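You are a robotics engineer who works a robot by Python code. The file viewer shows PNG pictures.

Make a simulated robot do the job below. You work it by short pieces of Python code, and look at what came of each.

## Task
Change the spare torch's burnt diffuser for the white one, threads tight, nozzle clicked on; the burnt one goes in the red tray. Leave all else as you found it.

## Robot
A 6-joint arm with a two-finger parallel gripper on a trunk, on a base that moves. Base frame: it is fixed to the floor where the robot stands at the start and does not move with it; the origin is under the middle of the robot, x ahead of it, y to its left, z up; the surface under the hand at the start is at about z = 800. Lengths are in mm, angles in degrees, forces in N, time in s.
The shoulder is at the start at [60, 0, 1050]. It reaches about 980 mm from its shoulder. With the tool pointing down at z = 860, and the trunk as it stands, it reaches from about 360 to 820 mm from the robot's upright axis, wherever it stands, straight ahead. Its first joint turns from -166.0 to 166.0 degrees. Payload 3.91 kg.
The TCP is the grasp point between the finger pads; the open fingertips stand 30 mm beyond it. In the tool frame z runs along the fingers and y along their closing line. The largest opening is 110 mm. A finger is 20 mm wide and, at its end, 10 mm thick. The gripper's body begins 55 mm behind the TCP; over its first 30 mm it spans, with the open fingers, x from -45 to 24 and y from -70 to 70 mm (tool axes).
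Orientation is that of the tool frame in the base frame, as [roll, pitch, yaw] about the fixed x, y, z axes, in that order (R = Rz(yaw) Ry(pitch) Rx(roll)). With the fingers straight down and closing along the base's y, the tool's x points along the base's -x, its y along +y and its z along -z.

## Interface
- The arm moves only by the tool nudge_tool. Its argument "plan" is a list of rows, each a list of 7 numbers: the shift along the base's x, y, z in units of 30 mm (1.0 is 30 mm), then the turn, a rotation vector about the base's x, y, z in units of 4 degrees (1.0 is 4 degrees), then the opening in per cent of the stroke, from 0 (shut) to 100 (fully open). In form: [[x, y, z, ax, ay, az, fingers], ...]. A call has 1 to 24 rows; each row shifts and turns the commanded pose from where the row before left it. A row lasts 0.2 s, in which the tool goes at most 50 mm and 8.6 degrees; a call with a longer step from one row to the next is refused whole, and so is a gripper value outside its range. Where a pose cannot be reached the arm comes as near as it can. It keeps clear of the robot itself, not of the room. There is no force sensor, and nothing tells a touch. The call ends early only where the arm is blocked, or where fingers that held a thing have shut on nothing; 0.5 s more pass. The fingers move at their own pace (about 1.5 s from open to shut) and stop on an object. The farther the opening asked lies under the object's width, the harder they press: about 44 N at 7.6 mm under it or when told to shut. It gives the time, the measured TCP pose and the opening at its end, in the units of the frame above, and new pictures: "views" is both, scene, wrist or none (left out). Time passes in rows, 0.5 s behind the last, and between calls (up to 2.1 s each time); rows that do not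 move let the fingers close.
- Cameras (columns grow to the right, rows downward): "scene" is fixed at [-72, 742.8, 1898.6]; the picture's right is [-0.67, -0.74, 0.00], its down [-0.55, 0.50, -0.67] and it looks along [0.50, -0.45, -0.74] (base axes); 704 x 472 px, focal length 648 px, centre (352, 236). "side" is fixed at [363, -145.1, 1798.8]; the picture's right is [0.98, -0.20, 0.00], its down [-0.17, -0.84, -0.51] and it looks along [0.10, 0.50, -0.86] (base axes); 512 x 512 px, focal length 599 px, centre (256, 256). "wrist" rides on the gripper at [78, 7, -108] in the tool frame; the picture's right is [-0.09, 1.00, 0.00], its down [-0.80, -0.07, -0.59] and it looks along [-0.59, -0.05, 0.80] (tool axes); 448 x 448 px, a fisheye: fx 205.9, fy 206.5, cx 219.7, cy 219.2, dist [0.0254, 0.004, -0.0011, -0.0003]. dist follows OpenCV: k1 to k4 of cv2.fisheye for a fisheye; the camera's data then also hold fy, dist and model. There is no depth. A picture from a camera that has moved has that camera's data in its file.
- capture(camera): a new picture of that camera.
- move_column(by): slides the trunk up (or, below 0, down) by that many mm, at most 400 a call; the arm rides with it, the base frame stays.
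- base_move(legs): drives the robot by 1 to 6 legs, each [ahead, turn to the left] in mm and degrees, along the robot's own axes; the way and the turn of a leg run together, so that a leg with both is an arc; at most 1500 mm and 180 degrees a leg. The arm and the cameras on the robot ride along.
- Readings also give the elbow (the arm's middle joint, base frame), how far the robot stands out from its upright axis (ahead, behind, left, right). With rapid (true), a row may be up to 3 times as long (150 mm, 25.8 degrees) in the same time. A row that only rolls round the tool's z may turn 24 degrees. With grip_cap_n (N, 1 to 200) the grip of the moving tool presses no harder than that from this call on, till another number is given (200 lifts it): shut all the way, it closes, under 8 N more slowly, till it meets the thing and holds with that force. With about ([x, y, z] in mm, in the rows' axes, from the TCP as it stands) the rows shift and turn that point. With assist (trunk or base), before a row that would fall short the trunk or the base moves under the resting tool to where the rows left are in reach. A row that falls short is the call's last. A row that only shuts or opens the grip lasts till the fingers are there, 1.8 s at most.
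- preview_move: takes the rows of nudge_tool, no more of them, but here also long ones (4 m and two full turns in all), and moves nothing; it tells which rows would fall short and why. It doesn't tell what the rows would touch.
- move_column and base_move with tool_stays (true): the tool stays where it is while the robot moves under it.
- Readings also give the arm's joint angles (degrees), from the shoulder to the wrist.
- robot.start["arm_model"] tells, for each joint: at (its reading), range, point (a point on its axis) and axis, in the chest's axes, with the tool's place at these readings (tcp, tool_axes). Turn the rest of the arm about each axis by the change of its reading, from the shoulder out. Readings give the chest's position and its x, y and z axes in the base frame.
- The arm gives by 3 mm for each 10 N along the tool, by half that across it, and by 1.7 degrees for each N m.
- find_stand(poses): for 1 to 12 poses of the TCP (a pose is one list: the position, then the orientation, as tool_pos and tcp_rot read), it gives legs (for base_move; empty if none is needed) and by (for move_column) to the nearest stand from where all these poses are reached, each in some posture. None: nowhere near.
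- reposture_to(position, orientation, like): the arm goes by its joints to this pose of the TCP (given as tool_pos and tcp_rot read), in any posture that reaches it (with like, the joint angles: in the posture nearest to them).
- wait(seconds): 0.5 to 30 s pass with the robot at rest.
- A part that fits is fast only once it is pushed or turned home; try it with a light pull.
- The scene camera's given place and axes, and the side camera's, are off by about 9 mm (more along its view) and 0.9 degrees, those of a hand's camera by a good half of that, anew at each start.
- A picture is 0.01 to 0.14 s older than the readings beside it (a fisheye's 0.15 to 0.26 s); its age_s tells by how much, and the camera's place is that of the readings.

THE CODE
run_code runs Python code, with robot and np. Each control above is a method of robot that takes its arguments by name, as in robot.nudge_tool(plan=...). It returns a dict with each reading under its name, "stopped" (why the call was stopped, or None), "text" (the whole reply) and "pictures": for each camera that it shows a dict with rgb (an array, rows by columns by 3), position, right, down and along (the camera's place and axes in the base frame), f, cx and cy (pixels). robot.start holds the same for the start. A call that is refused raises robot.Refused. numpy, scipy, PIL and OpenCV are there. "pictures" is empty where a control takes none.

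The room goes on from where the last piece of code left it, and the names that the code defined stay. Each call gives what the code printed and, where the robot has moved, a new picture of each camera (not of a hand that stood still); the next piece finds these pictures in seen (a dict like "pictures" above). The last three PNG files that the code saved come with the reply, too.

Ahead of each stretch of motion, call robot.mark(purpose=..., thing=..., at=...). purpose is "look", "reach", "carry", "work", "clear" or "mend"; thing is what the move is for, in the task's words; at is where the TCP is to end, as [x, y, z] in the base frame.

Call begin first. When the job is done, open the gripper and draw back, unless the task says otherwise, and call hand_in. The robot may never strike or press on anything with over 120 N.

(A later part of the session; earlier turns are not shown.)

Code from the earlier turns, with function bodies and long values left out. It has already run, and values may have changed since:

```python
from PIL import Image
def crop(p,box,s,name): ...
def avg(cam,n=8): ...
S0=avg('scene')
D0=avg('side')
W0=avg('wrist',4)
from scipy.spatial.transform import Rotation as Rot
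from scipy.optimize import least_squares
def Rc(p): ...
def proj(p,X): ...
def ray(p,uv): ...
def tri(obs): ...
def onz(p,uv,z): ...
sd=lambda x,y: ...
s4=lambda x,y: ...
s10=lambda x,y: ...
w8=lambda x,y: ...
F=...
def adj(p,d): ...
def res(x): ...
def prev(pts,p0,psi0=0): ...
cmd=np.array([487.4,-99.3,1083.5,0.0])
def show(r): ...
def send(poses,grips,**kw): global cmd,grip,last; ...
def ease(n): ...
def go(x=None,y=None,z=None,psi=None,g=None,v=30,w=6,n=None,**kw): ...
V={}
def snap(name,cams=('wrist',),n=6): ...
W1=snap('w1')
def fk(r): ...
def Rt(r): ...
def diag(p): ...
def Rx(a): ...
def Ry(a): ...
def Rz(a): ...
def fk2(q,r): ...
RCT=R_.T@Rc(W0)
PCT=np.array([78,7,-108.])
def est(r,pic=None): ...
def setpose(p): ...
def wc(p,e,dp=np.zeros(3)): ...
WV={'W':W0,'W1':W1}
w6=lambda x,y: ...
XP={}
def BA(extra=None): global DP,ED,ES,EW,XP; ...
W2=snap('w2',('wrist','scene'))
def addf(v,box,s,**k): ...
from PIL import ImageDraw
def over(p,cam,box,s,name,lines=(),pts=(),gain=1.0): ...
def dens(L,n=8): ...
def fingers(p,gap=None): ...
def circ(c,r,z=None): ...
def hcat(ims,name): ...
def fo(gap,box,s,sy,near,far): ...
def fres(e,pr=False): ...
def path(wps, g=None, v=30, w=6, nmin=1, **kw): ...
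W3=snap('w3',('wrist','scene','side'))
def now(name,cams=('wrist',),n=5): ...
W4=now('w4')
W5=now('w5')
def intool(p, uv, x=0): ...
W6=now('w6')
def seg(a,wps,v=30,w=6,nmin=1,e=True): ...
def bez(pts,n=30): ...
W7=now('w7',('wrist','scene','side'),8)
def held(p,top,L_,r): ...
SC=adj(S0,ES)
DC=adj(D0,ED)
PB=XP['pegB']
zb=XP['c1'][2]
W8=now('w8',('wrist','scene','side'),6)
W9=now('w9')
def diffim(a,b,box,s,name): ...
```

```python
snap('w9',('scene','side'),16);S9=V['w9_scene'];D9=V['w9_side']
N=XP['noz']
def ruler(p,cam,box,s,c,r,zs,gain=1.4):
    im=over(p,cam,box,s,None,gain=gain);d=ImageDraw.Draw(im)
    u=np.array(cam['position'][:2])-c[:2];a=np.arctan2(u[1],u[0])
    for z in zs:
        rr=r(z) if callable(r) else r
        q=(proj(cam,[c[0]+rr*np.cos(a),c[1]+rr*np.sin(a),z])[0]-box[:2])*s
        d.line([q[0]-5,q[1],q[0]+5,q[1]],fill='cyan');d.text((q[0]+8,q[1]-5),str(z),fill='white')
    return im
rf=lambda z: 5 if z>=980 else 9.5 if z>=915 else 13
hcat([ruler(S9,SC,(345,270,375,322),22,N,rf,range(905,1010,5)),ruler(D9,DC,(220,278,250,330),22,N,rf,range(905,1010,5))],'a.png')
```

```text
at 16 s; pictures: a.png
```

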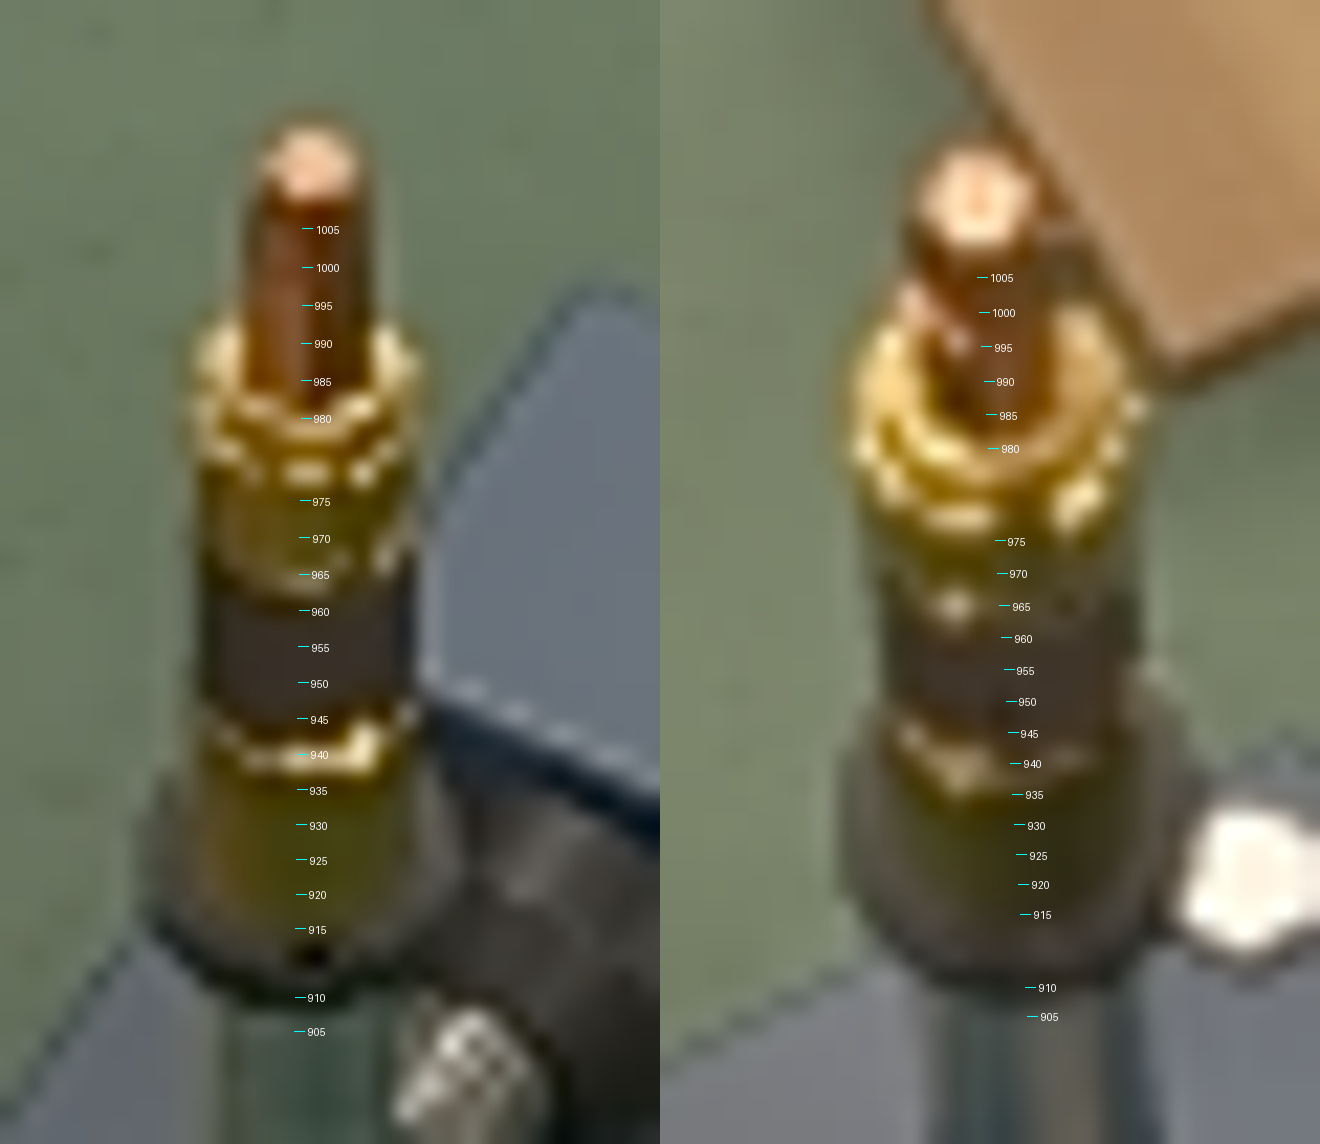

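```python
robot.mark(purpose='clear',thing='nozzle',at=[583.5,445.5,945])
Q=[cmd.copy()]+seg(cmd,[[583.5,445.5,945,38]],v=14)
send(Q,[37]*len(Q))
W10=now('w10')
robot.mark(purpose='reach',thing='contact tip',at=[418.7,270,1015])
Q=seg(cmd,bez([cmd,[580,441,1060,10],[450,302,1075,-60],[418.7,270,1056,-100]]),v=25,w=6.4)
print(len(Q),np.abs(np.diff(np.array(Q),axis=0)).max(0))
send(Q,[26]*len(Q))
W11=now('w11',n=8)
crop(W10,(160,0,390,230),5,'a.png')
over(W11,wc(W11,EW),(180,130,260,220),13,'b.png',gain=1.3)
crop(W11,(100,80,340,260),5,'c.png')
```

```text
cmd [583.5 445.5 945.   38. ] | pos [584.3, 448.1, 944.5] d [ 0.8  2.6 -0.5] rot [-179.8, -0.1, -142.0] gap 40.2 j [-40.6, 51.5, 0.0, 63.1, -0.2, 65.5, 2.7] chest [-0.2, 0.1, 1049.3] stop None t 18.0
pose [583.3  447.99 944.63] err [-0.2   2.49 -0.37] tilt(z axis xy, deg) [ 0.1  -0.12] psi 37.98 dq [ 0.   -0.04  0.   -0.04  0.02 -0.04 -0.01]
22 [11.43 12.17 13.1   8.05]
cmd [ 418.7  270.  1056.  -100. ] | pos [419.9, 269.0, 1055.3] d [ 1.2 -1.  -0.7] rot [179.9, -0.1, 79.9] gap 28.6 j [-36.9, 11.9, 0.0, 111.6, 0.0, 56.3, 137.0] chest [-0.3, -0.0, 1049.3] stop None t 22.8
pose [ 419.67  269.42 1054.97] err [ 0.97 -0.58 -1.03] tilt(z axis xy, deg) [ 0.16 -0.02] psi -100.09 dq [ 0.04  0.03  0.    0.02 -0.13  0.03  0.03]
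at 23 s; pictures: scene, wrist, side, a.png, b.png, c.png
```

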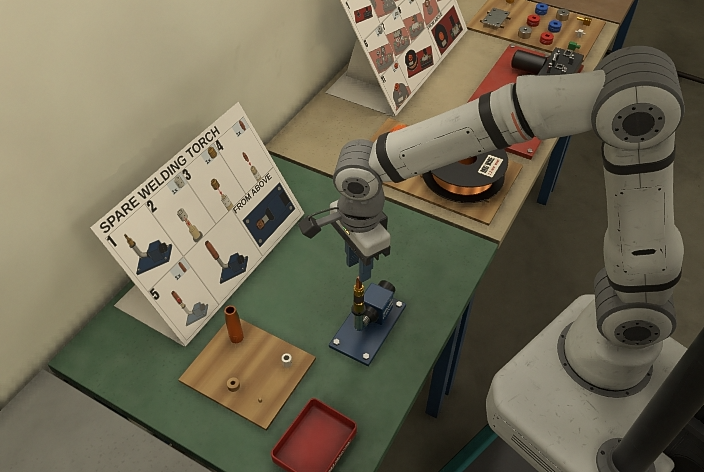

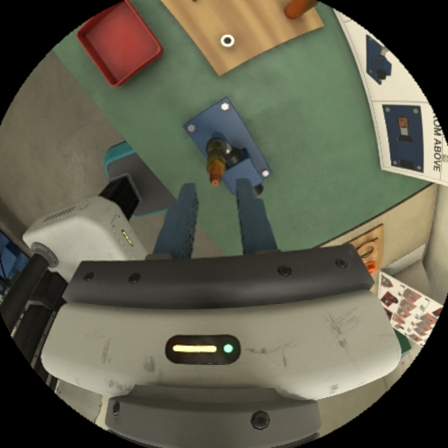

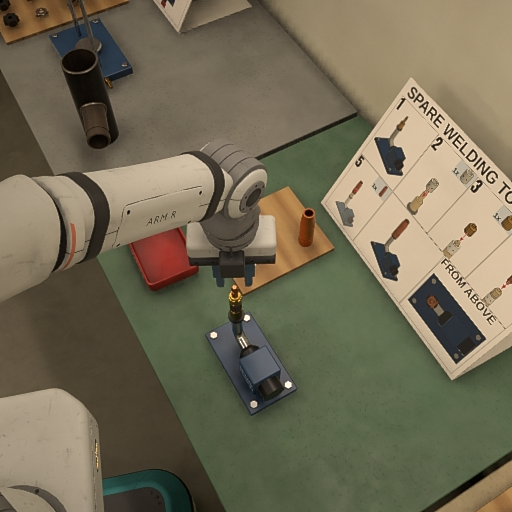

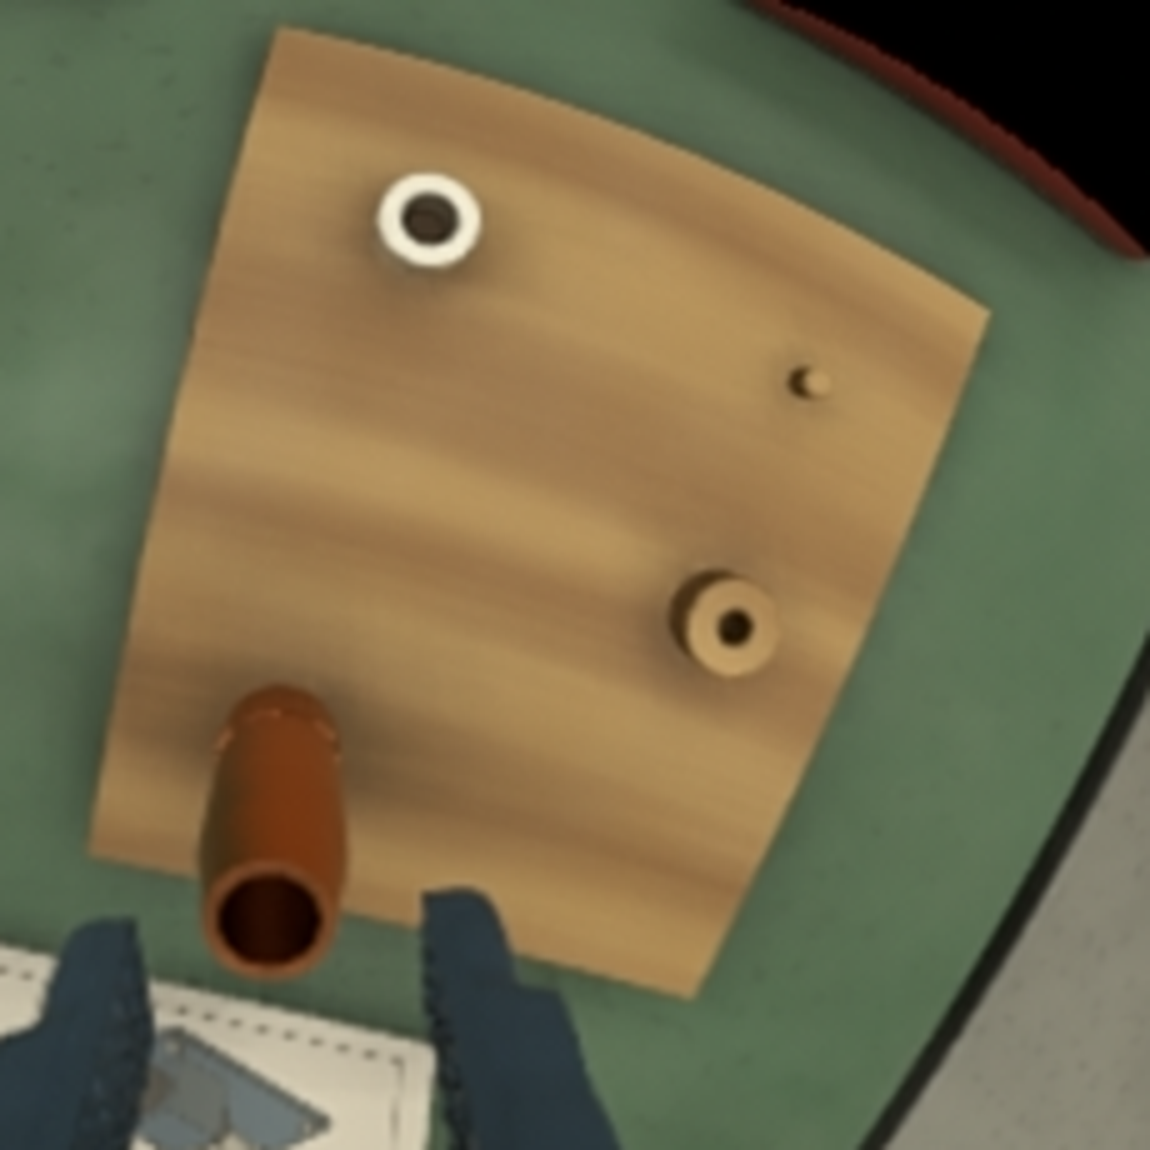

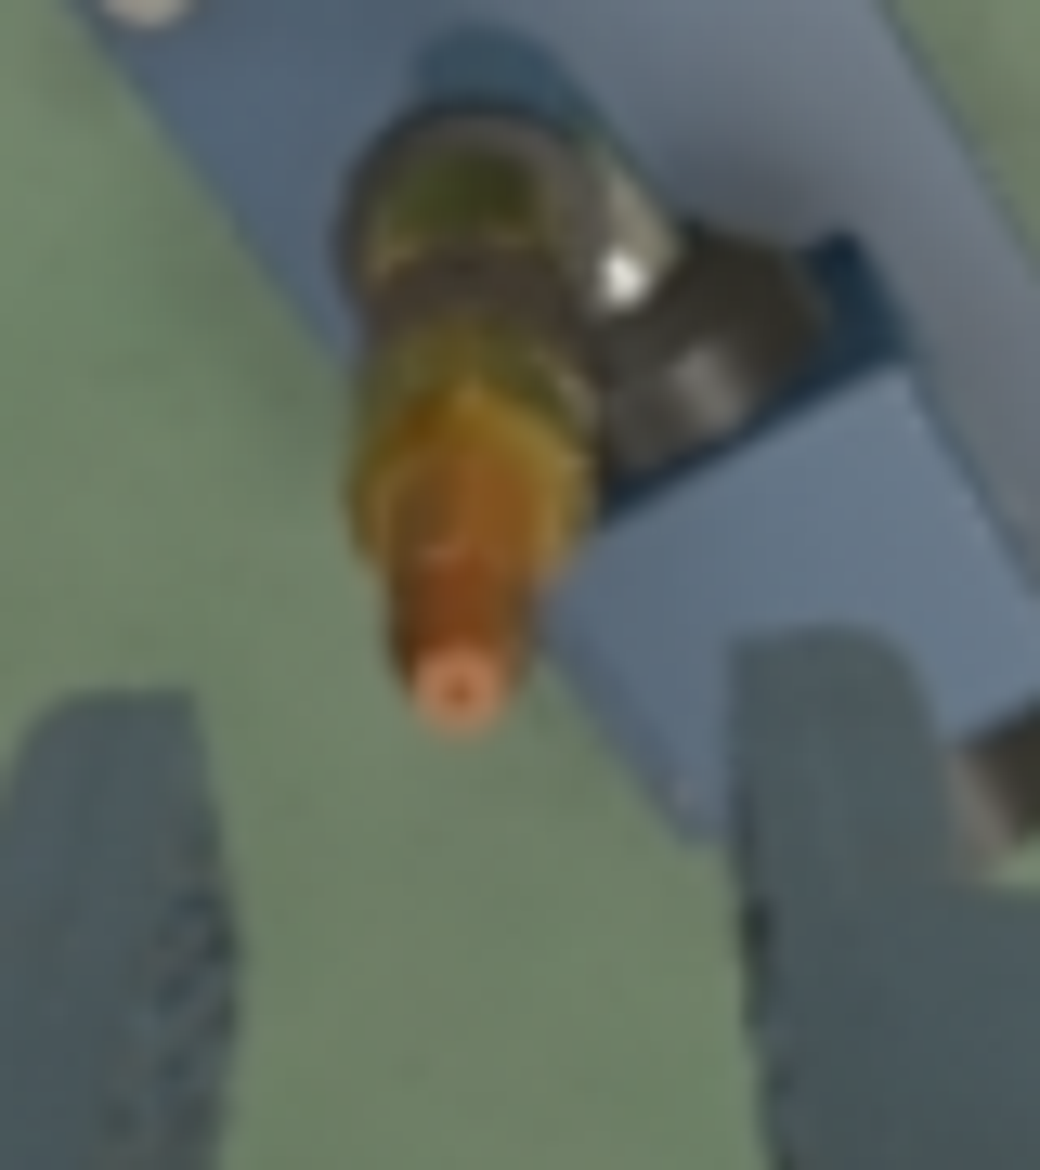

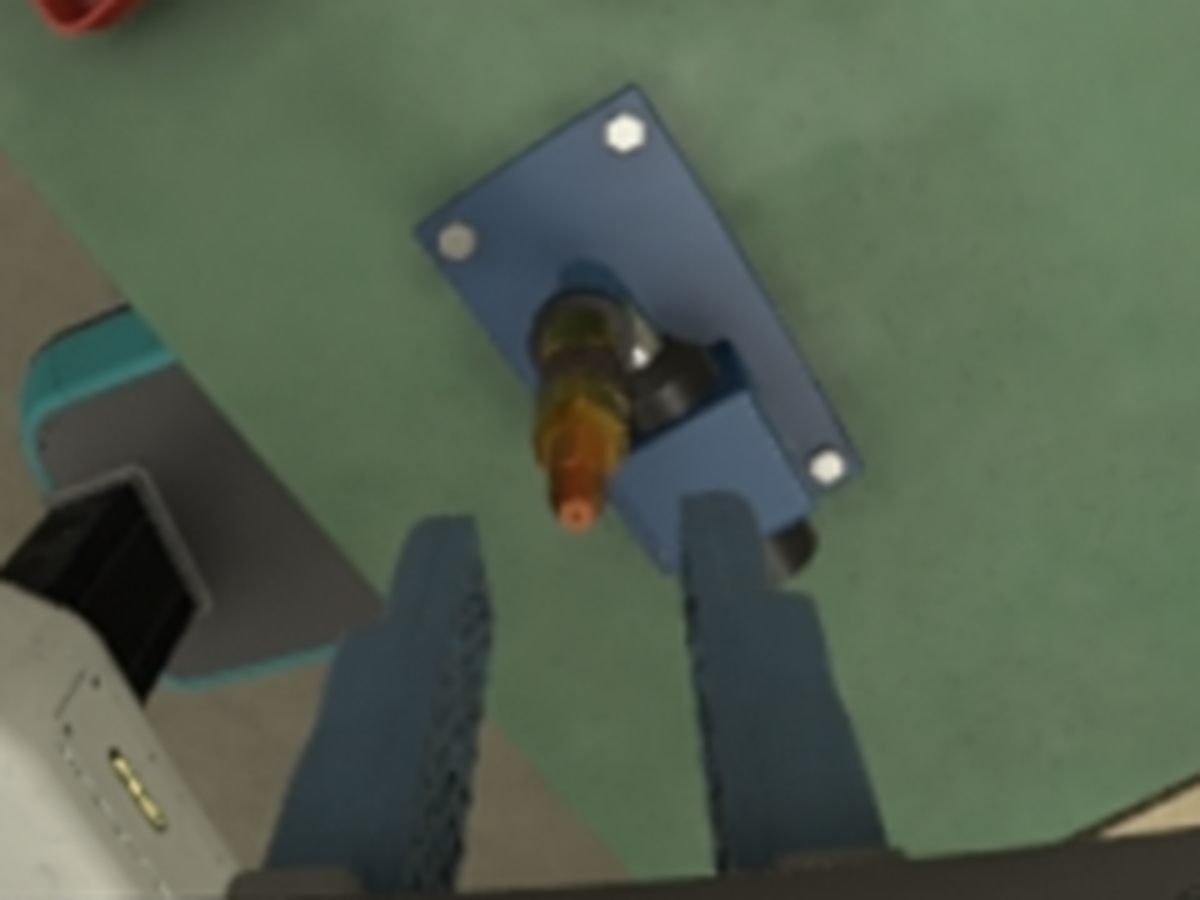

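```python
WV.update(W5=W5,W10=W10,W11=W11)
addf('W1',(200,100),6,tip=(736,552));addf('W2',(150,150),9,tip=(610,277));addf('W3',(150,130),7,tip=(445,763));addf('W4',(150,130),7,tip=(459,767))
addf('W5',(150,130),7,tip=(460,627),white=(867,550))
addf('W11',(180,130),13,tip=(459,692));addf('S',(345,270),22,tip=(312,165));addf('D',(220,278),22,tip=(317,198))
addf('W11',(100,80),5,b1=(625,132),b2=(457,241),b4=(827,466))
addf('W10',(160,0),5,white=(430,219),pegS=(817,383),sock=(735,627),c2=(278,25),c3=(992,312),c4=(694,1000),c1=(88,853))
def blob(p,uv,r,kind='bright'):
    # centroid of a bright/dark blob about uv
    g=np.asarray(p['rgb'],float);g=g[...,2] if kind=='bright' else -g.mean(2)
    Y,X=np.mgrid[:g.shape[0],:g.shape[1]]+0.5;uv=np.array(uv,float)
    for i in range(4):
        m=np.hypot(X-uv[0],Y-uv[1])<r;lo,hi=np.percentile(g[m],[35,97]);w=np.clip((g-lo)/(hi-lo)-0.35,0,0.4)*m
        uv=np.array([(w*X).sum(),(w*Y).sum()])/w.sum()
    return uv
F['white']['W11']=tuple(blob(W11,(227.5,41),9));print(F['white']['W11'])
BA(lambda d,e:fres(e));SC=adj(S0,ES);DC=adj(D0,ED);fres(EW,True);print(DP)
```

```text
(np.float64(227.59491372367816), np.float64(40.77007087181881))
S rms 0.16 []
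D rms 0.22 [('c3', array([-0.43, -0.85]))]
W rms 0.21 []
W1 rms 0.25 [('pegS', array([0.01, 0.71])), ('c4', array([-0.63,  0.14]))]
W2 rms 0.33 [('c1', array([-0.65, -0.4 ]))]
W3 rms 0.38 [('pegS', array([0.79, 0.13])), ('c3', array([0.81, 0.37]))]
W4 rms 0.15 []
W7 rms 0.14 []
W5 rms 0.10 []
W10 rms 0.23 [('c3', array([-0.72, -0.06]))]
W11 rms 0.75 [('b4', array([ 0.8 , -0.34])), ('white', array([-2.03, -0.52]))]
ES [-16.95   4.39   5.19   0.4    0.41   0.09] 
ED [  4.03   5.38 -15.8    0.11   0.08  -0.37] 
EW [-2.59  2.59  2.73 -0.06 -0.43  0.53] [0.48 0.21 0.96 0.06 0.08 0.06]
noz [ 418.02  269.58 1009.76] [0.44 0.32 1.03]
b1 [441.18 306.84 815.21] [0.5  0.43 1.15]
b2 [378.19 286.26 815.18] [0.41 0.4  1.16]
b3 [421.95 152.2  815.19] [0.45 0.41 1.16]
b4 [484.34 172.51 815.24] [0.58 0.46 1.16]
white [469.7  406.67 830.69] [0.44 0.35 1.17]
sock [498.54 511.23 823.35] [0.53 0.59 1.35]
pegB [583.43 444.61 818.29] [0.79 0.65 1.51]
pegS [441.21 492.94 817.15] [0.49 0.5  1.23]
c1 [633.75 418.71 809.88] [0.7  0.47 1.19]
c2 [443.89 356.41 809.85] [0.51 0.44 1.19]
c3 [390.97 518.12 809.89] [0.52 0.53 1.19]
c4 [580.86 580.49 809.86] [0.68 0.67 1.21]
tip [ 418.07  269.63 1008.99] [0.33 0.26 0.94]
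n [ 1.09 -0.28 -0.14] [ 0.41  0.36  0.08  0.18 -0.28 -0.26 -0.57 -0.27  0.03  0.01 -0.02  0.18  0.28  0.02  0.07 -0.09  0.04  0.11  0.21  0.35  0.34 -0.12  0.49 -0.08
  0.44 -0.16 -0.08]
{'W': array([0.16, 0.11, 0.16]), 'W1': array([ 0.18, -0.12, -0.  ]), 'W2': array([-0.45, -0.18, -0.11]), 'W3': array([-0.09,  0.22,  0.17]), 'W4': array([0.06, 0.06, 0.09]), 'W7': array([-0.32,  0.06, -0.05]), 'W5': array([ 0.14, -0.19,  0.01]), 'W10': array([ 0.81, -0.38, -1.51]), 'W11': array([-0.31,  0.5 ,  0.03])}
at 23 s; pictures: none, as the robot has not moved
```

```python
def laststep(d,n): return np.array(d,float)*(1-ease(n)[-2])
W0['step']=np.zeros(4);W4['step']=np.zeros(4)
W1['step']=laststep([-51.4,259.3,-3.5,26],9);W2['step']=laststep([-21,106,-14,10],5);W3['step']=laststep([0,0,-80,0],6);W5['step']=laststep([0,0,18,0],6)
W7['step']=np.array([.3,.3,-14,0]);W10['step']=laststep([0,0,55,0],4);W11['step']=Q[-1]-Q[-2]
print([robot.capture(camera='wrist')['pictures']['wrist']['age_s'] for i in range(4)])
KI=np.zeros(4)
def wc(p,e,dp=np.zeros(4),ki=None):
    ki=KI if ki is None else ki;dp=np.r_[dp,0][:4]
    q=dict(p);s=p.get('step',np.zeros(4))*dp[3];tR=Rz(-s[3])@p['tR'];tp=p['tp']+dp[:3]-s[:3]
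    R=tR@Rot.from_rotvec(np.radians(e[3:6])).as_matrix()@RCT
    q['position']=tp+tR@(PCT+e[:3]);q['right'],q['down'],q['along']=R.T
    q['cx']=p['cx']+ki[0];q['cy']=p['cy']+ki[1];q['f']=p['f']+ki[2];q['fy']=p['fy']+ki[3];return q
def BA(quiet=False):
    global EW,ES,ED,XP,DP,KI,SC,DC
    names=[k for k in F if len(F[k])>1]; wn=list(WV)
    def cams(x):
        global KI
        KI=x[18:22].copy()
        c={'S':adj(S0,x[:6]),'D':adj(D0,x[6:12])}
        for i,n in enumerate(wn): c[n]=wc(WV[n],x[12:18],x[22+4*i:26+4*i])
        return c
    n0=22+4*len(wn); x0=np.r_[ES,ED,EW,KI,np.zeros(n0-22)];c0=cams(x0)
    X0=np.array([XP[k] if k in XP else tri([(c0[c],uv) for c,uv in F[k].items()])[0] for k in names])
    idx={c:[i for i,k in enumerate(names) if c in F[k]] for c in c0}
    obs={c:np.array([F[names[i]][c] for i in idx[c]]) for c in c0}
    sg={c:np.array([0.5 if names[i][0]=='c' or names[i][:3]=='peg' else 0.22 for i in idx[c]])[:,None] for c in c0}
    def res(x,pr=False):
        cs=cams(x);X=x[n0:].reshape(-1,3);r=[]
        for c in cs:
            if not idx[c]:continue
            e=proj(cs[c],X[idx[c]])-obs[c]; r+=list((e/sg[c]).ravel())
            if pr: print(c,'rms %.2f'%np.sqrt((e**2).mean()),[(names[i],ee) for i,ee in zip(idx[c],e) if np.abs(ee).max()>0.7],end='; ')
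        r+=list(x[:18]/np.array([8,8,10,.55,.55,.55]*2+[3,3,3,.4,.4,.4])); r+=list((x[18:22]-[.25,.25,0,0])/0.4)
        r+=list(((x[22:n0].reshape(-1,4)-[0,0,0,.1])/[.25,.25,.25,.1]).ravel())
        d=dict(zip(names,X))
        for a,b in [('b1','b2'),('b1','b3'),('b1','b4'),('c1','c2'),('c1','c3'),('c1','c4')]: r.append((d[a][2]-d[b][2])/0.2)
        r+=list(fres(x[12:18]))
        return np.array(r)
    s=least_squares(res,np.r_[x0,X0.ravel()],loss='soft_l1',x_scale='jac')
    res(s.x,True); sdv=np.sqrt(np.diag(np.linalg.pinv(s.jac.T@s.jac)))
    ES,ED,EW=s.x[:18].reshape(3,6);DP=dict(zip(wn,s.x[22:n0].reshape(-1,4)));print('\nEW',EW,sdv[12:18],'KI',KI)
    XP=dict(zip(names,s.x[n0:].reshape(-1,3)));SC=adj(S0,ES);DC=adj(D0,ED)
    for k,e in zip(names,sdv[n0:].reshape(-1,3)):
        if k[0] not in 'bc' or k in('b1','c1'):print(k,XP[k],e)
BA();print(DP);fres(EW,True)
```

```text
[0.166, 0.166, 0.166, 0.166]
S rms 0.16 []; D rms 0.22 [('c3', array([-0.44, -0.95]))]; W rms 0.20 []; W1 rms 0.22 []; W2 rms 0.34 []; W3 rms 0.31 []; W4 rms 0.12 []; W7 rms 0.17 []; W5 rms 0.07 []; W10 rms 0.16 []; W11 rms 0.09 []; 
EW [-2.97  2.55  3.47 -0.13 -0.46  0.49] [0.48 0.21 0.95 0.1  0.14 0.08] KI [ 0.32  0.02 -0.01 -0.09]
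noz [ 418.52  269.68 1008.87] [0.4  0.27 0.99]
b1 [441.55 307.13 813.82] [0.4  0.33 1.13]
white [470.26 406.95 829.51] [0.37 0.29 1.19]
sock [499.12 511.23 822.38] [0.44 0.51 1.35]
pegB [584.   444.73 817.04] [0.95 0.88 1.87]
pegS [441.86 493.01 816.  ] [0.53 0.57 1.43]
c1 [634.16 419.   808.67] [0.7  0.53 1.35]
tip [ 418.53  269.7  1008.14] [0.34 0.23 0.93]
{'W': array([0.21, 0.08, 0.07, 0.1 ]), 'W1': array([ 0.03,  0.06, -0.01,  0.02]), 'W2': array([-0.57, -0.01, -0.04,  0.03]), 'W3': array([-0.11,  0.03, -0.04,  0.02]), 'W4': array([ 0.09, -0.1 ,  0.06,  0.1 ]), 'W7': array([-0.15,  0.12, -0.04, -0.04]), 'W5': array([ 0.25, -0.35,  0.03,  0.09]), 'W10': array([ 0.93, -0.23, -0.05,  0.26]), 'W11': array([-0.52,  0.3 ,  0.03,  0.31])}
n [ 0.9  -0.33 -0.16] [ 0.27  0.36 -0.04  0.17 -0.14 -0.28 -0.44 -0.29  0.06 -0.02  0.01  0.16  0.24  0.01  0.04 -0.1   0.11  0.08  0.29  0.32  0.25 -0.13  0.41 -0.09
  0.36 -0.19 -0.09]
at 23 s; pictures: none, as the robot has not moved
```

```python
AX=np.array([418.5,269.7])
def ease(n):
    t=np.arange(1,n+1)/n; return 0.3*t+0.7*(0.5-0.5*np.cos(np.pi*t))
Q=seg(cmd,[[418.0,269.8,1015.5,-128]],v=10,w=5.6,nmin=6)
send(Q,[22]*len(Q))
W12=now('w12',n=8)
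def stack(): return [circ(AX,3,1008.1),circ(AX,5,982.5),circ(AX,9,979),circ(AX,9,961.8),circ(AX,9,941.8),circ(AX,13,914.8)]
hcat([over(W12,wc(W12,EW),(190,140,245,230),12,None,gain=1.4),over(W12,wc(W12,EW),(190,140,245,230),12,None,stack(),gain=1.4)],'a.png')
```

```text
cmd [ 418.   269.8 1015.5 -128. ] | pos [418.6, 269.9, 1016.7] d [0.6 0.1 1.2] rot [179.9, 0.1, 52.1] gap 24.3 j [-37.0, 14.7, 0.0, 114.7, 0.0, 50.7, 164.9] chest [-0.2, 0.1, 1049.3] stop None t 24.4
pose [ 418.19  268.85 1016.08] err [ 0.19 -0.95  0.58] tilt(z axis xy, deg) [-0.01 -0.16] psi -127.97 dq [ 0.08 -0.    0.   -0.01 -0.16  0.01  0.09]
at 24 s; pictures: scene, wrist, side, a.png
```

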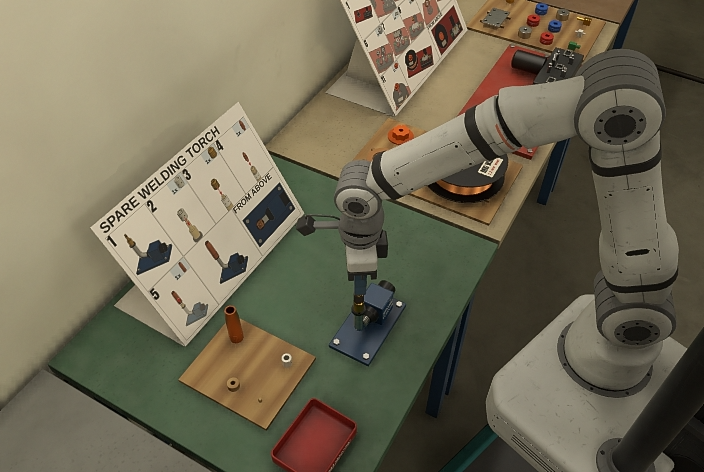

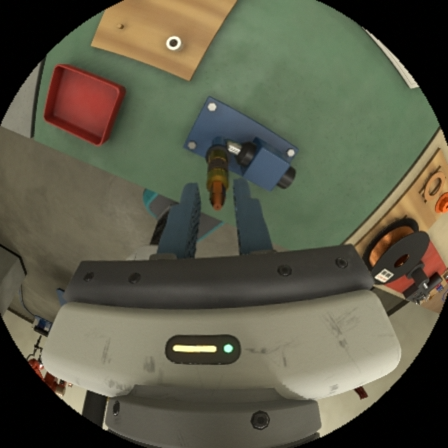

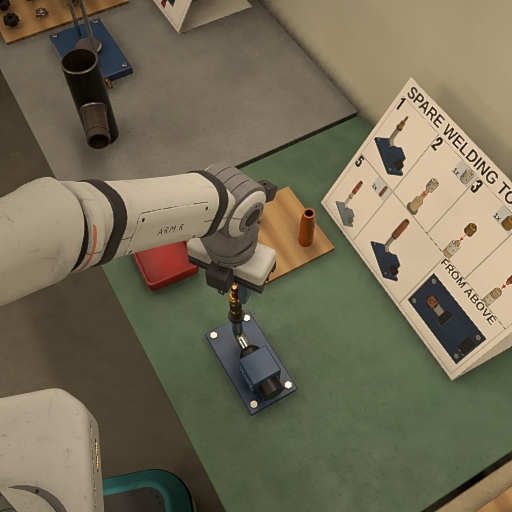

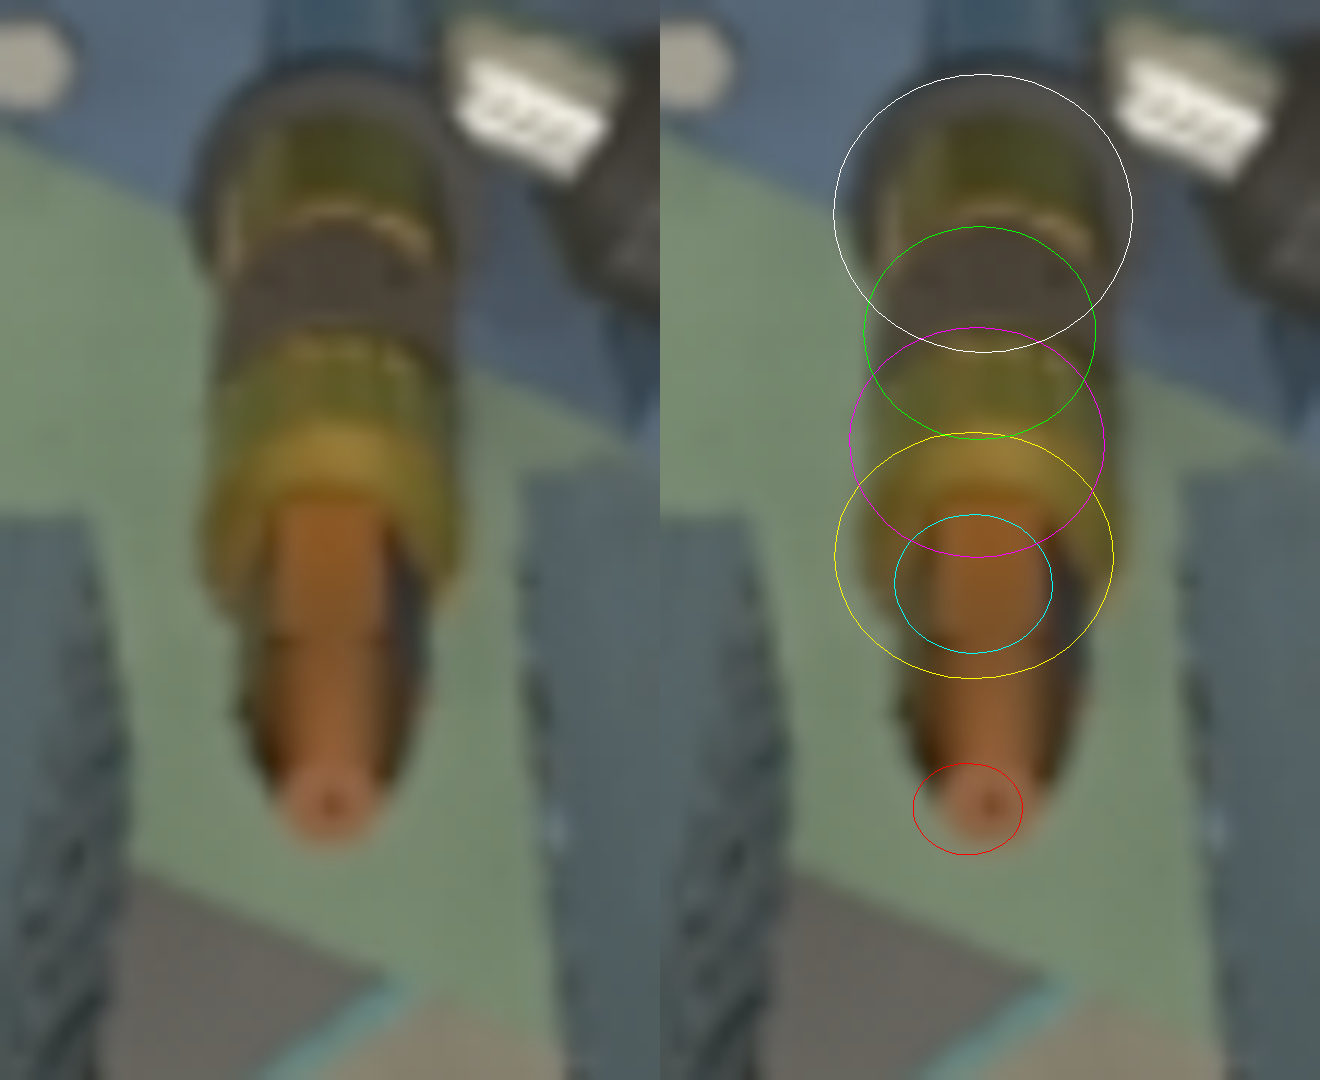

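```python
for n,p in [('0',W0),('1',W1),('2',W2),('3',W3),('4',W4),('5',W5),('6',W6),('7',W7),('8',W8),('9',W9),('10',W10),('11',W11),('12',W12)]:
    r=p['read'];pp,R,e=fk2(r['joint angles'],r)
    print(n,r['joint angles'][6],'camrot',np.degrees(Rot.from_matrix(Rc(p)@RCT.T@R.T).as_rotvec()),'tcprot',np.degrees(Rot.from_matrix(Rt(r)@R.T).as_rotvec()),'tp',r['tool_pos']-pp,'cam',p['position']-pp-R@PCT,R.T@(p['position']-pp),'el',r['elbow']-e)
print(seen['wrist']['position'],W12['position'],seen['wrist']['age_s'])
Wn=avg('wrist',6);print(Wn['position'],Wn['age_s'],np.degrees(Rot.from_matrix(Rc(Wn)@Rc(W12).T).as_rotvec()))
diffim(W12,Wn,(180,90,245,230),7,'a.png')
```

```text
0 -13.1 camrot [-0.02 -0.1   0.  ] tcprot [-0.02 -0.1   0.  ] tp [-0.31  0.91  0.95] cam [ 1.1  -1.25  0.41] [  76.9     5.75 -108.41] el [-1.88 -1.56  0.61]
1 -2.6 camrot [ 0.08 -0.04  0.06] tcprot [-0.11 -0.18 -0.11] tp [ 0.63 -0.89 -0.76] cam [ 1.4   0.13 -0.71] [  76.68    6.51 -107.29] el [-2.91  1.29  0.69]
2 1.2 camrot [ 0.13 -0.02 -0.04] tcprot [-0.05 -0.03  0.04] tp [-0.08 -0.94 -0.63] cam [ 1.14 -1.54  0.38] [  77.98    5.08 -108.37] el [ 0.24 -0.81  2.04]
3 1.4 camrot [0.03 0.02 0.01] tcprot [ 0.01  0.   -0.01] tp [-0.83 -0.35  0.66] cam [-0.81 -1.36 -0.34] [  79.46    6.37 -107.66] el [-2.48  0.18  0.56]
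4 1.2 camrot [ 0.05 -0.02 -0.03] tcprot [-0.04 -0.04 -0.04] tp [ 0.19  0.16 -0.26] cam [ 1.1  -1.83  0.02] [  78.18    4.87 -108.02] el [-0.51 -1.26 -1.18]
5 1.1 camrot [0.08 0.   0.  ] tcprot [-0.01  0.08 -0.03] tp [-0.46 -0.31  0.56] cam [-0.09 -0.27  0.03] [  78.23    6.83 -108.03] el [-2.55 -1.86  2.81]
6 1.1 camrot [ 0.05 -0.04  0.02] tcprot [-0.08  0.05  0.03] tp [-0.54 -0.56 -0.55] cam [ 0.44 -0.69 -0.54] [  78.05    6.18 -107.46] el [0.53 1.32 1.13]
7 2.4 camrot [-0.   -0.11  0.09] tcprot [-0.08  0.05  0.11] tp [-0.55 -0.03 -0.32] cam [-0.11 -0.91  0.29] [  78.65    6.35 -108.28] el [1.53 3.12 0.14]
8 2.6 camrot [0.   0.   0.09] tcprot [-0.14  0.13  0.1 ] tp [ 0.13  1.02 -0.41] cam [-0.64 -1.75  0.39] [  79.58    6.01 -108.39] el [-1.39 -0.17  2.69]
9 2.6 camrot [ 0.06 -0.02  0.09] tcprot [-0.02 -0.01  0.1 ] tp [0.18 0.47 0.73] cam [-0.11 -0.31  0.72] [  78.28    6.82 -108.72] el [ 1.26 -0.19 -1.27]
10 2.7 camrot [ 0.09 -0.07  0.  ] tcprot [-0.01 -0.01  0.02] tp [1.27 0.4  0.51] cam [-0.47 -1.01  0.7 ] [  79.      6.49 -108.69] el [-0.57  1.86  1.39]
11 137.0 camrot [-0.16 -0.01  0.01] tcprot [-0.04  0.04 -0.  ] tp [ 0.43 -1.12 -0.04] cam [ 1.66  0.14 -0.16] [  78.43    8.61 -107.84] el [-0.49 -1.05 -1.97]
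12 164.9 camrot [-0.12 -0.1  -0.08] tcprot [-0.07 -0.1   0.  ] tp [1.07 0.23 0.69] cam [-0.43  0.16  0.84] [  77.86    6.56 -108.84] el [0.04 1.36 0.66]
[ 470.7  327.2 1124.7] [ 470.7  327.2 1124.7] 0.172
[ 470.7  327.2 1124.7] 0.172 [0. 0. 0.]
at 24 s; pictures: a.png
```

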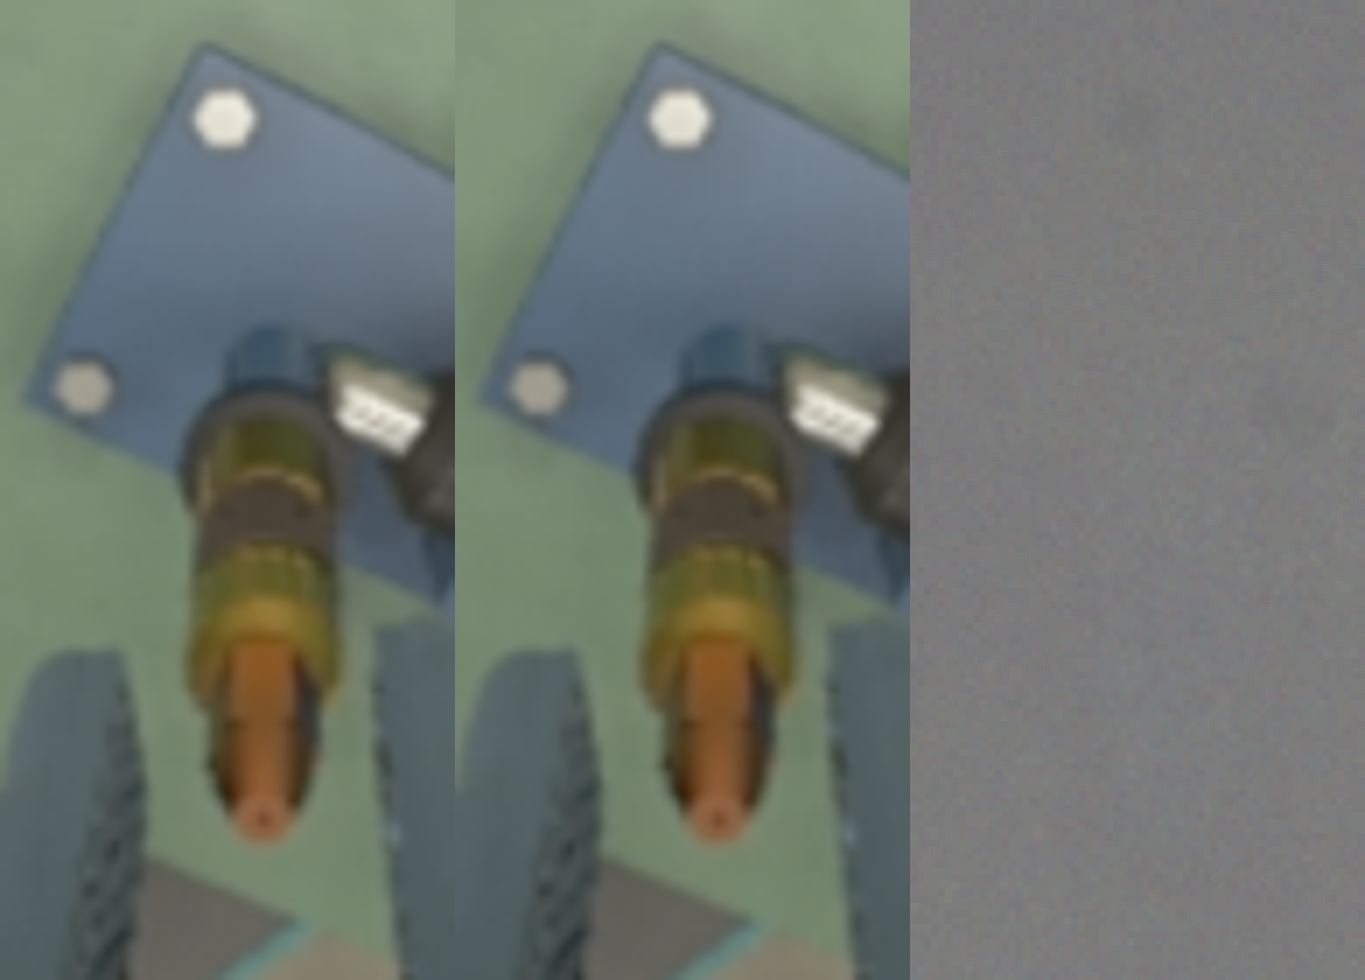

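```python
ALL=[W0,W1,W2,W3,W4,W5,W6,W7,W8,W9,W10,W11,W12]
RCT=Rot.from_matrix([fk2(p['read']['joint angles'],p['read'])[1].T@Rc(p) for p in ALL]).mean().as_matrix()
PCT=np.array([78.3,6.5,-108.1])
def est(r,pic=None):
    q0=np.array(r['joint angles'],float)
    def f(q):
        p,R,e=fk2(q,r)
        o=[(q-q0)/0.03,(p-r['tool_pos'])/0.6,np.degrees(Rot.from_matrix(R@Rt(r).T).as_rotvec())/0.06]
        if pic is not None:
            o+=[np.degrees(Rot.from_matrix(R@RCT@Rc(pic).T).as_rotvec())/0.05,(p+R@PCT-pic['position'])/0.6]
        return np.concatenate(o)
    s=least_squares(f,q0); p,R,e=fk2(s.x,r); return p,R,s.x-q0
for p in ALL:setpose(p)
W12['step']=Q[-1]-Q[-2];WV['W12']=W12
addf('W12',(190,140),12,tip=(331,806));addf('W12',(180,90),7,b1=(225,119),b2=(84,388))
F['b4']['W12']=tuple(blob(W12,(291,152.5),5));F['white']['W12']=tuple(blob(W12,(173.5,43.5),10))
BA();print(DP);fres(EW,True)
```

```text
pose [ 487.59  -99.54 1082.93] err [ 0.19 -0.24 -0.57] tilt(z axis xy, deg) [-0.05  0.01] psi 0.0 dq [-0.   -0.02 -0.   -0.03 -0.01 -0.01  0.  ]
pose [ 437.43  158.69 1080.04] err [ 1.43 -1.31  0.04] tilt(z axis xy, deg) [-0.02 -0.4 ] psi 25.79 dq [ 0.02  0.02  0.   -0.02 -0.02 -0.03  0.01]
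pose [ 415.01  266.15 1066.41] err [0.01 0.15 0.41] tilt(z axis xy, deg) [ 0.31 -0.08] psi 35.94 dq [ 0.03 -0.    0.    0.   -0.   -0.   -0.01]
pose [419.15 270.92 985.06] err [ 0.55  1.12 -0.94] tilt(z axis xy, deg) [ 0.26 -0.07] psi 35.9 dq [ 0.   -0.   -0.    0.02  0.    0.01  0.  ]
pose [418.75 269.64 985.61] err [ 0.45  0.74 -0.39] tilt(z axis xy, deg) [ 0.24 -0.01] psi 35.91 dq [ 0.03  0.01 -0.   -0.   -0.01 -0.    0.  ]
pose [ 419.84  270.77 1001.48] err [ 1.34  1.47 -2.52] tilt(z axis xy, deg) [0.44 0.16] psi 36.02 dq [-0.    0.    0.    0.01  0.02  0.01  0.01]
pose [ 419.55  269.83 1013.33] err [ 1.15  0.73 -0.67] tilt(z axis xy, deg) [0.49 0.26] psi 35.87 dq [ 0.    0.02  0.    0.02 -0.01  0.   -0.  ]
pose [586.59 444.46 915.41] err [ 1.75 -0.54 -2.59] tilt(z axis xy, deg) [ 0.1  -0.18] psi 37.95 dq [-0.02  0.   -0.    0.01 -0.03  0.01 -0.02]
pose [582.63 444.43 892.39] err [-0.14 -0.63 -1.27] tilt(z axis xy, deg) [ 0.05 -0.2 ] psi 37.95 dq [-0.02  0.02  0.    0.02 -0.02  0.03 -0.02]
pose [584.09 445.75 889.5 ] err [ 0.79  0.65 -0.  ] tilt(z axis xy, deg) [ 0.05 -0.2 ] psi 37.95 dq [-0.02 -0.02 -0.   -0.01 -0.01  0.01 -0.02]
pose [583.18 447.69 944.28] err [-0.32  2.19 -0.72] tilt(z axis xy, deg) [ 0.06 -0.19] psi 37.98 dq [ 0.01 -0.02 -0.   -0.01 -0.01 -0.   -0.  ]
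pose [ 419.63  269.82 1055.16] err [ 0.93 -0.18 -0.84] tilt(z axis xy, deg) [0.14 0.08] psi -100.12 dq [ 0.04  0.02 -0.    0.   -0.02  0.01 -0.  ]
pose [ 417.84  269.58 1016.28] err [-0.16 -0.22  0.78] tilt(z axis xy, deg) [-0.03 -0.06] psi -127.92 dq [ 0.02 -0.02  0.   -0.02 -0.03 -0.01  0.02]
S rms 0.16 []; D rms 0.22 [('c3', array([-0.4 , -0.95]))]; W rms 0.20 []; W1 rms 0.20 []; W2 rms 0.33 []; W3 rms 0.27 []; W4 rms 0.12 []; W7 rms 0.15 []; W5 rms 0.06 []; W10 rms 0.15 []; W11 rms 0.11 []; W12 rms 0.13 []; 
EW [-3.23  2.89  3.99 -0.12 -0.5   0.45] [0.42 0.17 0.86 0.1  0.13 0.08] KI [ 0.31  0.06  0.06 -0.05]
noz [ 418.64  269.49 1008.27] [0.29 0.24 0.87]
b1 [441.58 306.87 813.54] [0.25 0.26 0.99]
white [470.21 406.67 829.21] [0.25 0.23 1.09]
sock [498.94 510.8  822.08] [0.35 0.47 1.25]
pegB [583.73 444.5  816.81] [0.91 0.86 1.79]
pegS [441.77 492.57 815.66] [0.46 0.54 1.35]
c1 [633.85 418.84 808.36] [0.61 0.49 1.26]
tip [ 418.69  269.52 1007.5 ] [0.17 0.17 0.8 ]
{'W': array([0.39, 0.08, 0.06, 0.1 ]), 'W1': array([-0.03,  0.02, -0.04, -0.01]), 'W2': array([-0.54,  0.02, -0.02,  0.  ]), 'W3': array([-0.17,  0.03, -0.04,  0.02]), 'W4': array([ 0.05, -0.06,  0.05,  0.1 ]), 'W7': array([-0.07,  0.03, -0.04, -0.03]), 'W5': array([ 0.22, -0.21,  0.05,  0.08]), 'W10': array([ 0.69, -0.18, -0.05,  0.25]), 'W11': array([-0.24, -0.  , -0.02,  0.3 ]), 'W12': array([-0.02,  0.27,  0.07,  0.04])}
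n [ 0.8  -0.34 -0.17] [ 0.19  0.3  -0.13  0.12 -0.06 -0.23 -0.4  -0.25  0.08 -0.06  0.01  0.12  0.24  0.03  0.01 -0.08  0.17  0.04  0.32  0.29  0.22 -0.11  0.36 -0.08
  0.32 -0.2  -0.1 ]
at 24 s; pictures: none, as the robot has not moved
```

```python
AX=np.array([418.7,269.5])
def stack(): return [circ(AX,3,1007.5),circ(AX,5.4,981.5),circ(AX,9,978),circ(AX,9,961.3),circ(AX,9,941.3),circ(AX,13,914.3)]
Q=seg(cmd,[[418.7,269.6,1013.0,-104]],w=6)
send(Q+[Q[-1]],[17]*len(Q)+[0])
W13=now('w13',n=8)
def look(p,L,name='a.png',box=(190,140,245,230),s=12,gain=1.4):
    hcat([over(p,wc(p,EW),box,s,None,gain=gain),over(p,wc(p,EW),box,s,None,L,gain=gain)],name)
look(W13,stack())
```

```text
cmd [ 418.7  269.6 1013.  -104. ] | pos [418.7, 270.9, 1011.7] d [ 0.   1.3 -1.3] rot [180.0, 0.0, 76.1] gap 10.6 j [-36.9, 15.1, 0.0, 114.8, 0.0, 50.1, 140.9] chest [-0.3, 0.1, 1049.3] stop None t 26.1
pose [ 418.59  269.89 1012.29] err [-0.11  0.29 -0.71] tilt(z axis xy, deg) [-0.01 -0.02] psi -103.95 dq [-0.03 -0.   -0.    0.02  0.    0.   -0.02]
at 26 s; pictures: scene, wrist, side, a.png
```

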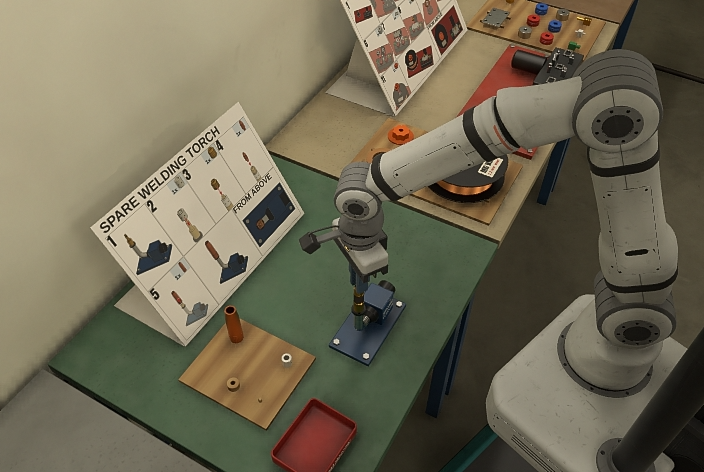

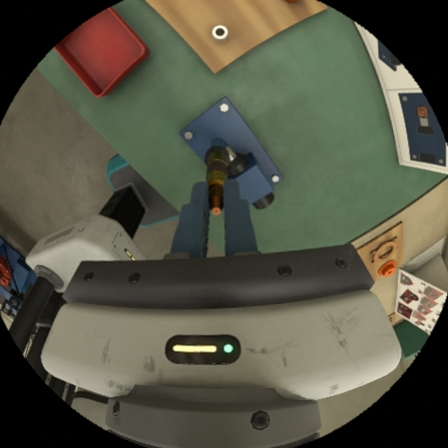

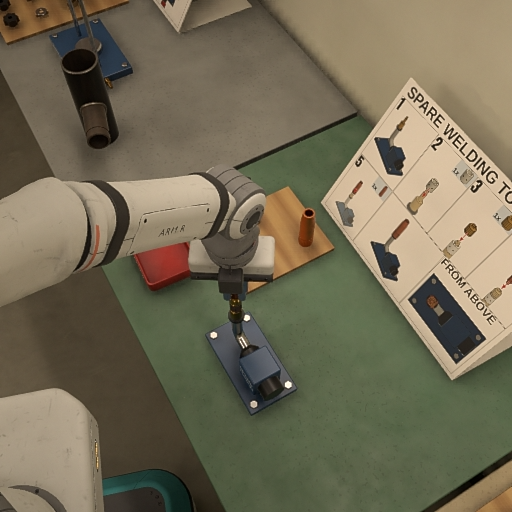

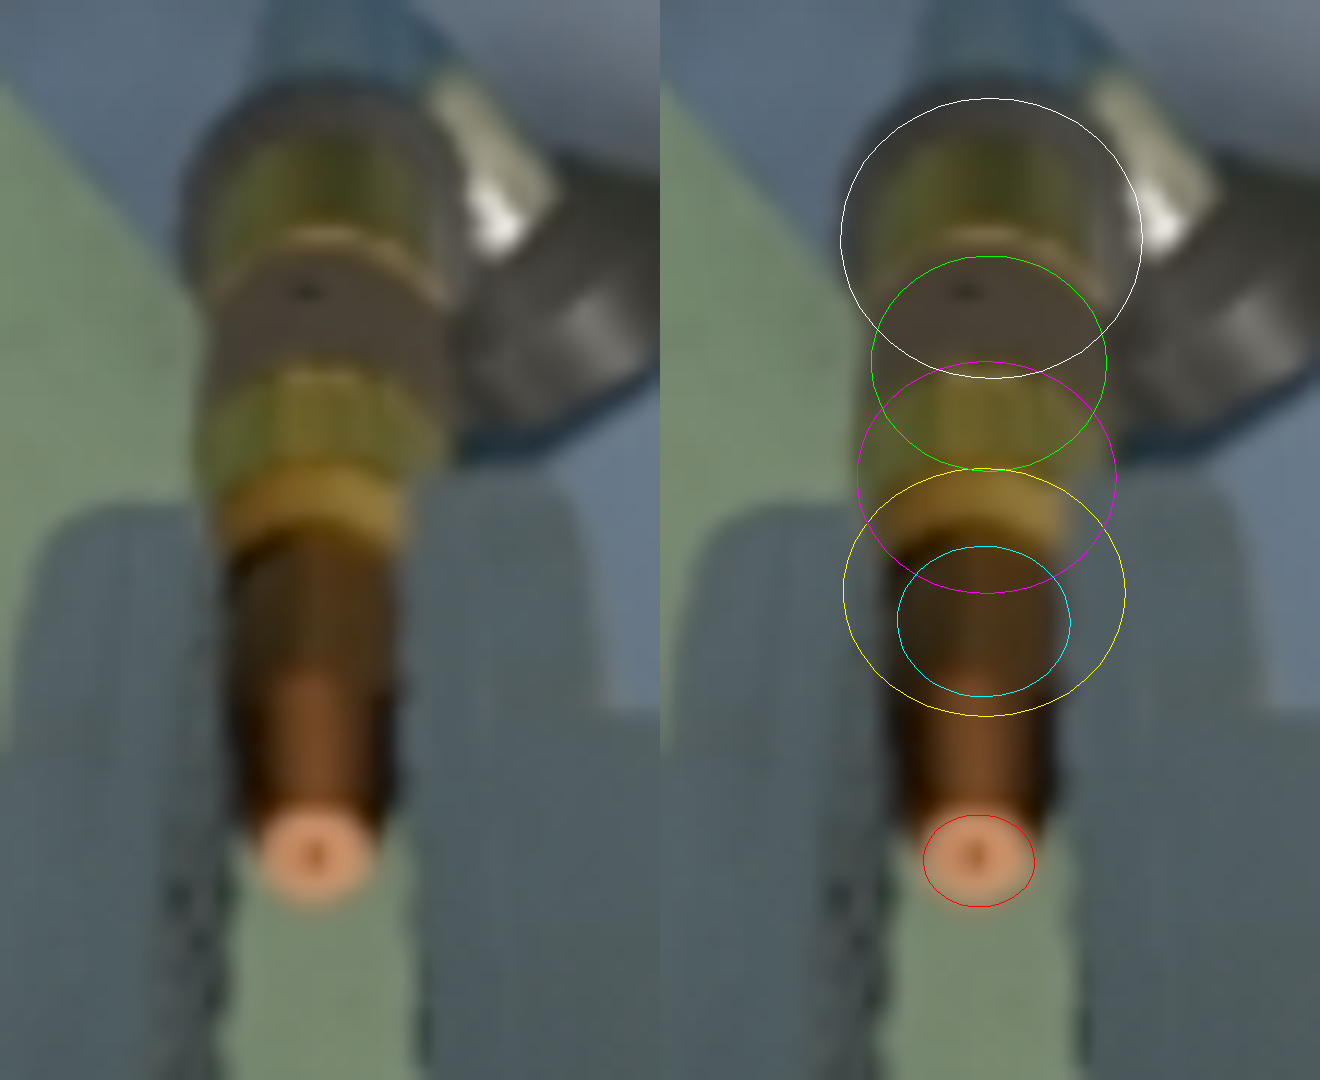

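```python
def roll(psi,w=18,first=()):
    Q=[];a=cmd[3];sg=np.sign(psi-a)
    for f in first: a+=sg*f;Q.append(np.r_[cmd[:3],a])
    n=int(np.ceil(abs(psi-a)/w+0.5));st_=(psi-a)/(n-0.5)
    for i in range(n): Q.append(np.r_[cmd[:3],a+st_*min(i+1,n-0.5)])
    return Q
robot.mark(purpose='work',thing='contact tip',at=[418.7,269.5,1016])
Q=roll(16,first=(5,8,12));send(Q,[0]*len(Q))
W14=now('w14',n=8);look(W14,stack())
```

```text
cmd [ 418.7  269.6 1013.    16. ] | pos [418.7, 270.8, 1012.1] d [ 0.   1.2 -0.9] rot [179.8, 0.0, -164.0] gap 10.6 j [-36.9, 15.0, 0.0, 114.9, 0.1, 50.1, 20.8] chest [-0.3, -0.0, 1049.3] stop None t 28.3
pose [ 418.37  269.64 1012.79] err [-0.33  0.04 -0.21] tilt(z axis xy, deg) [-0.03  0.11] psi 16.01 dq [ 0.01  0.   -0.   -0.03  0.04 -0.02 -0.01]
at 28 s; pictures: scene, wrist, side, a.png
```

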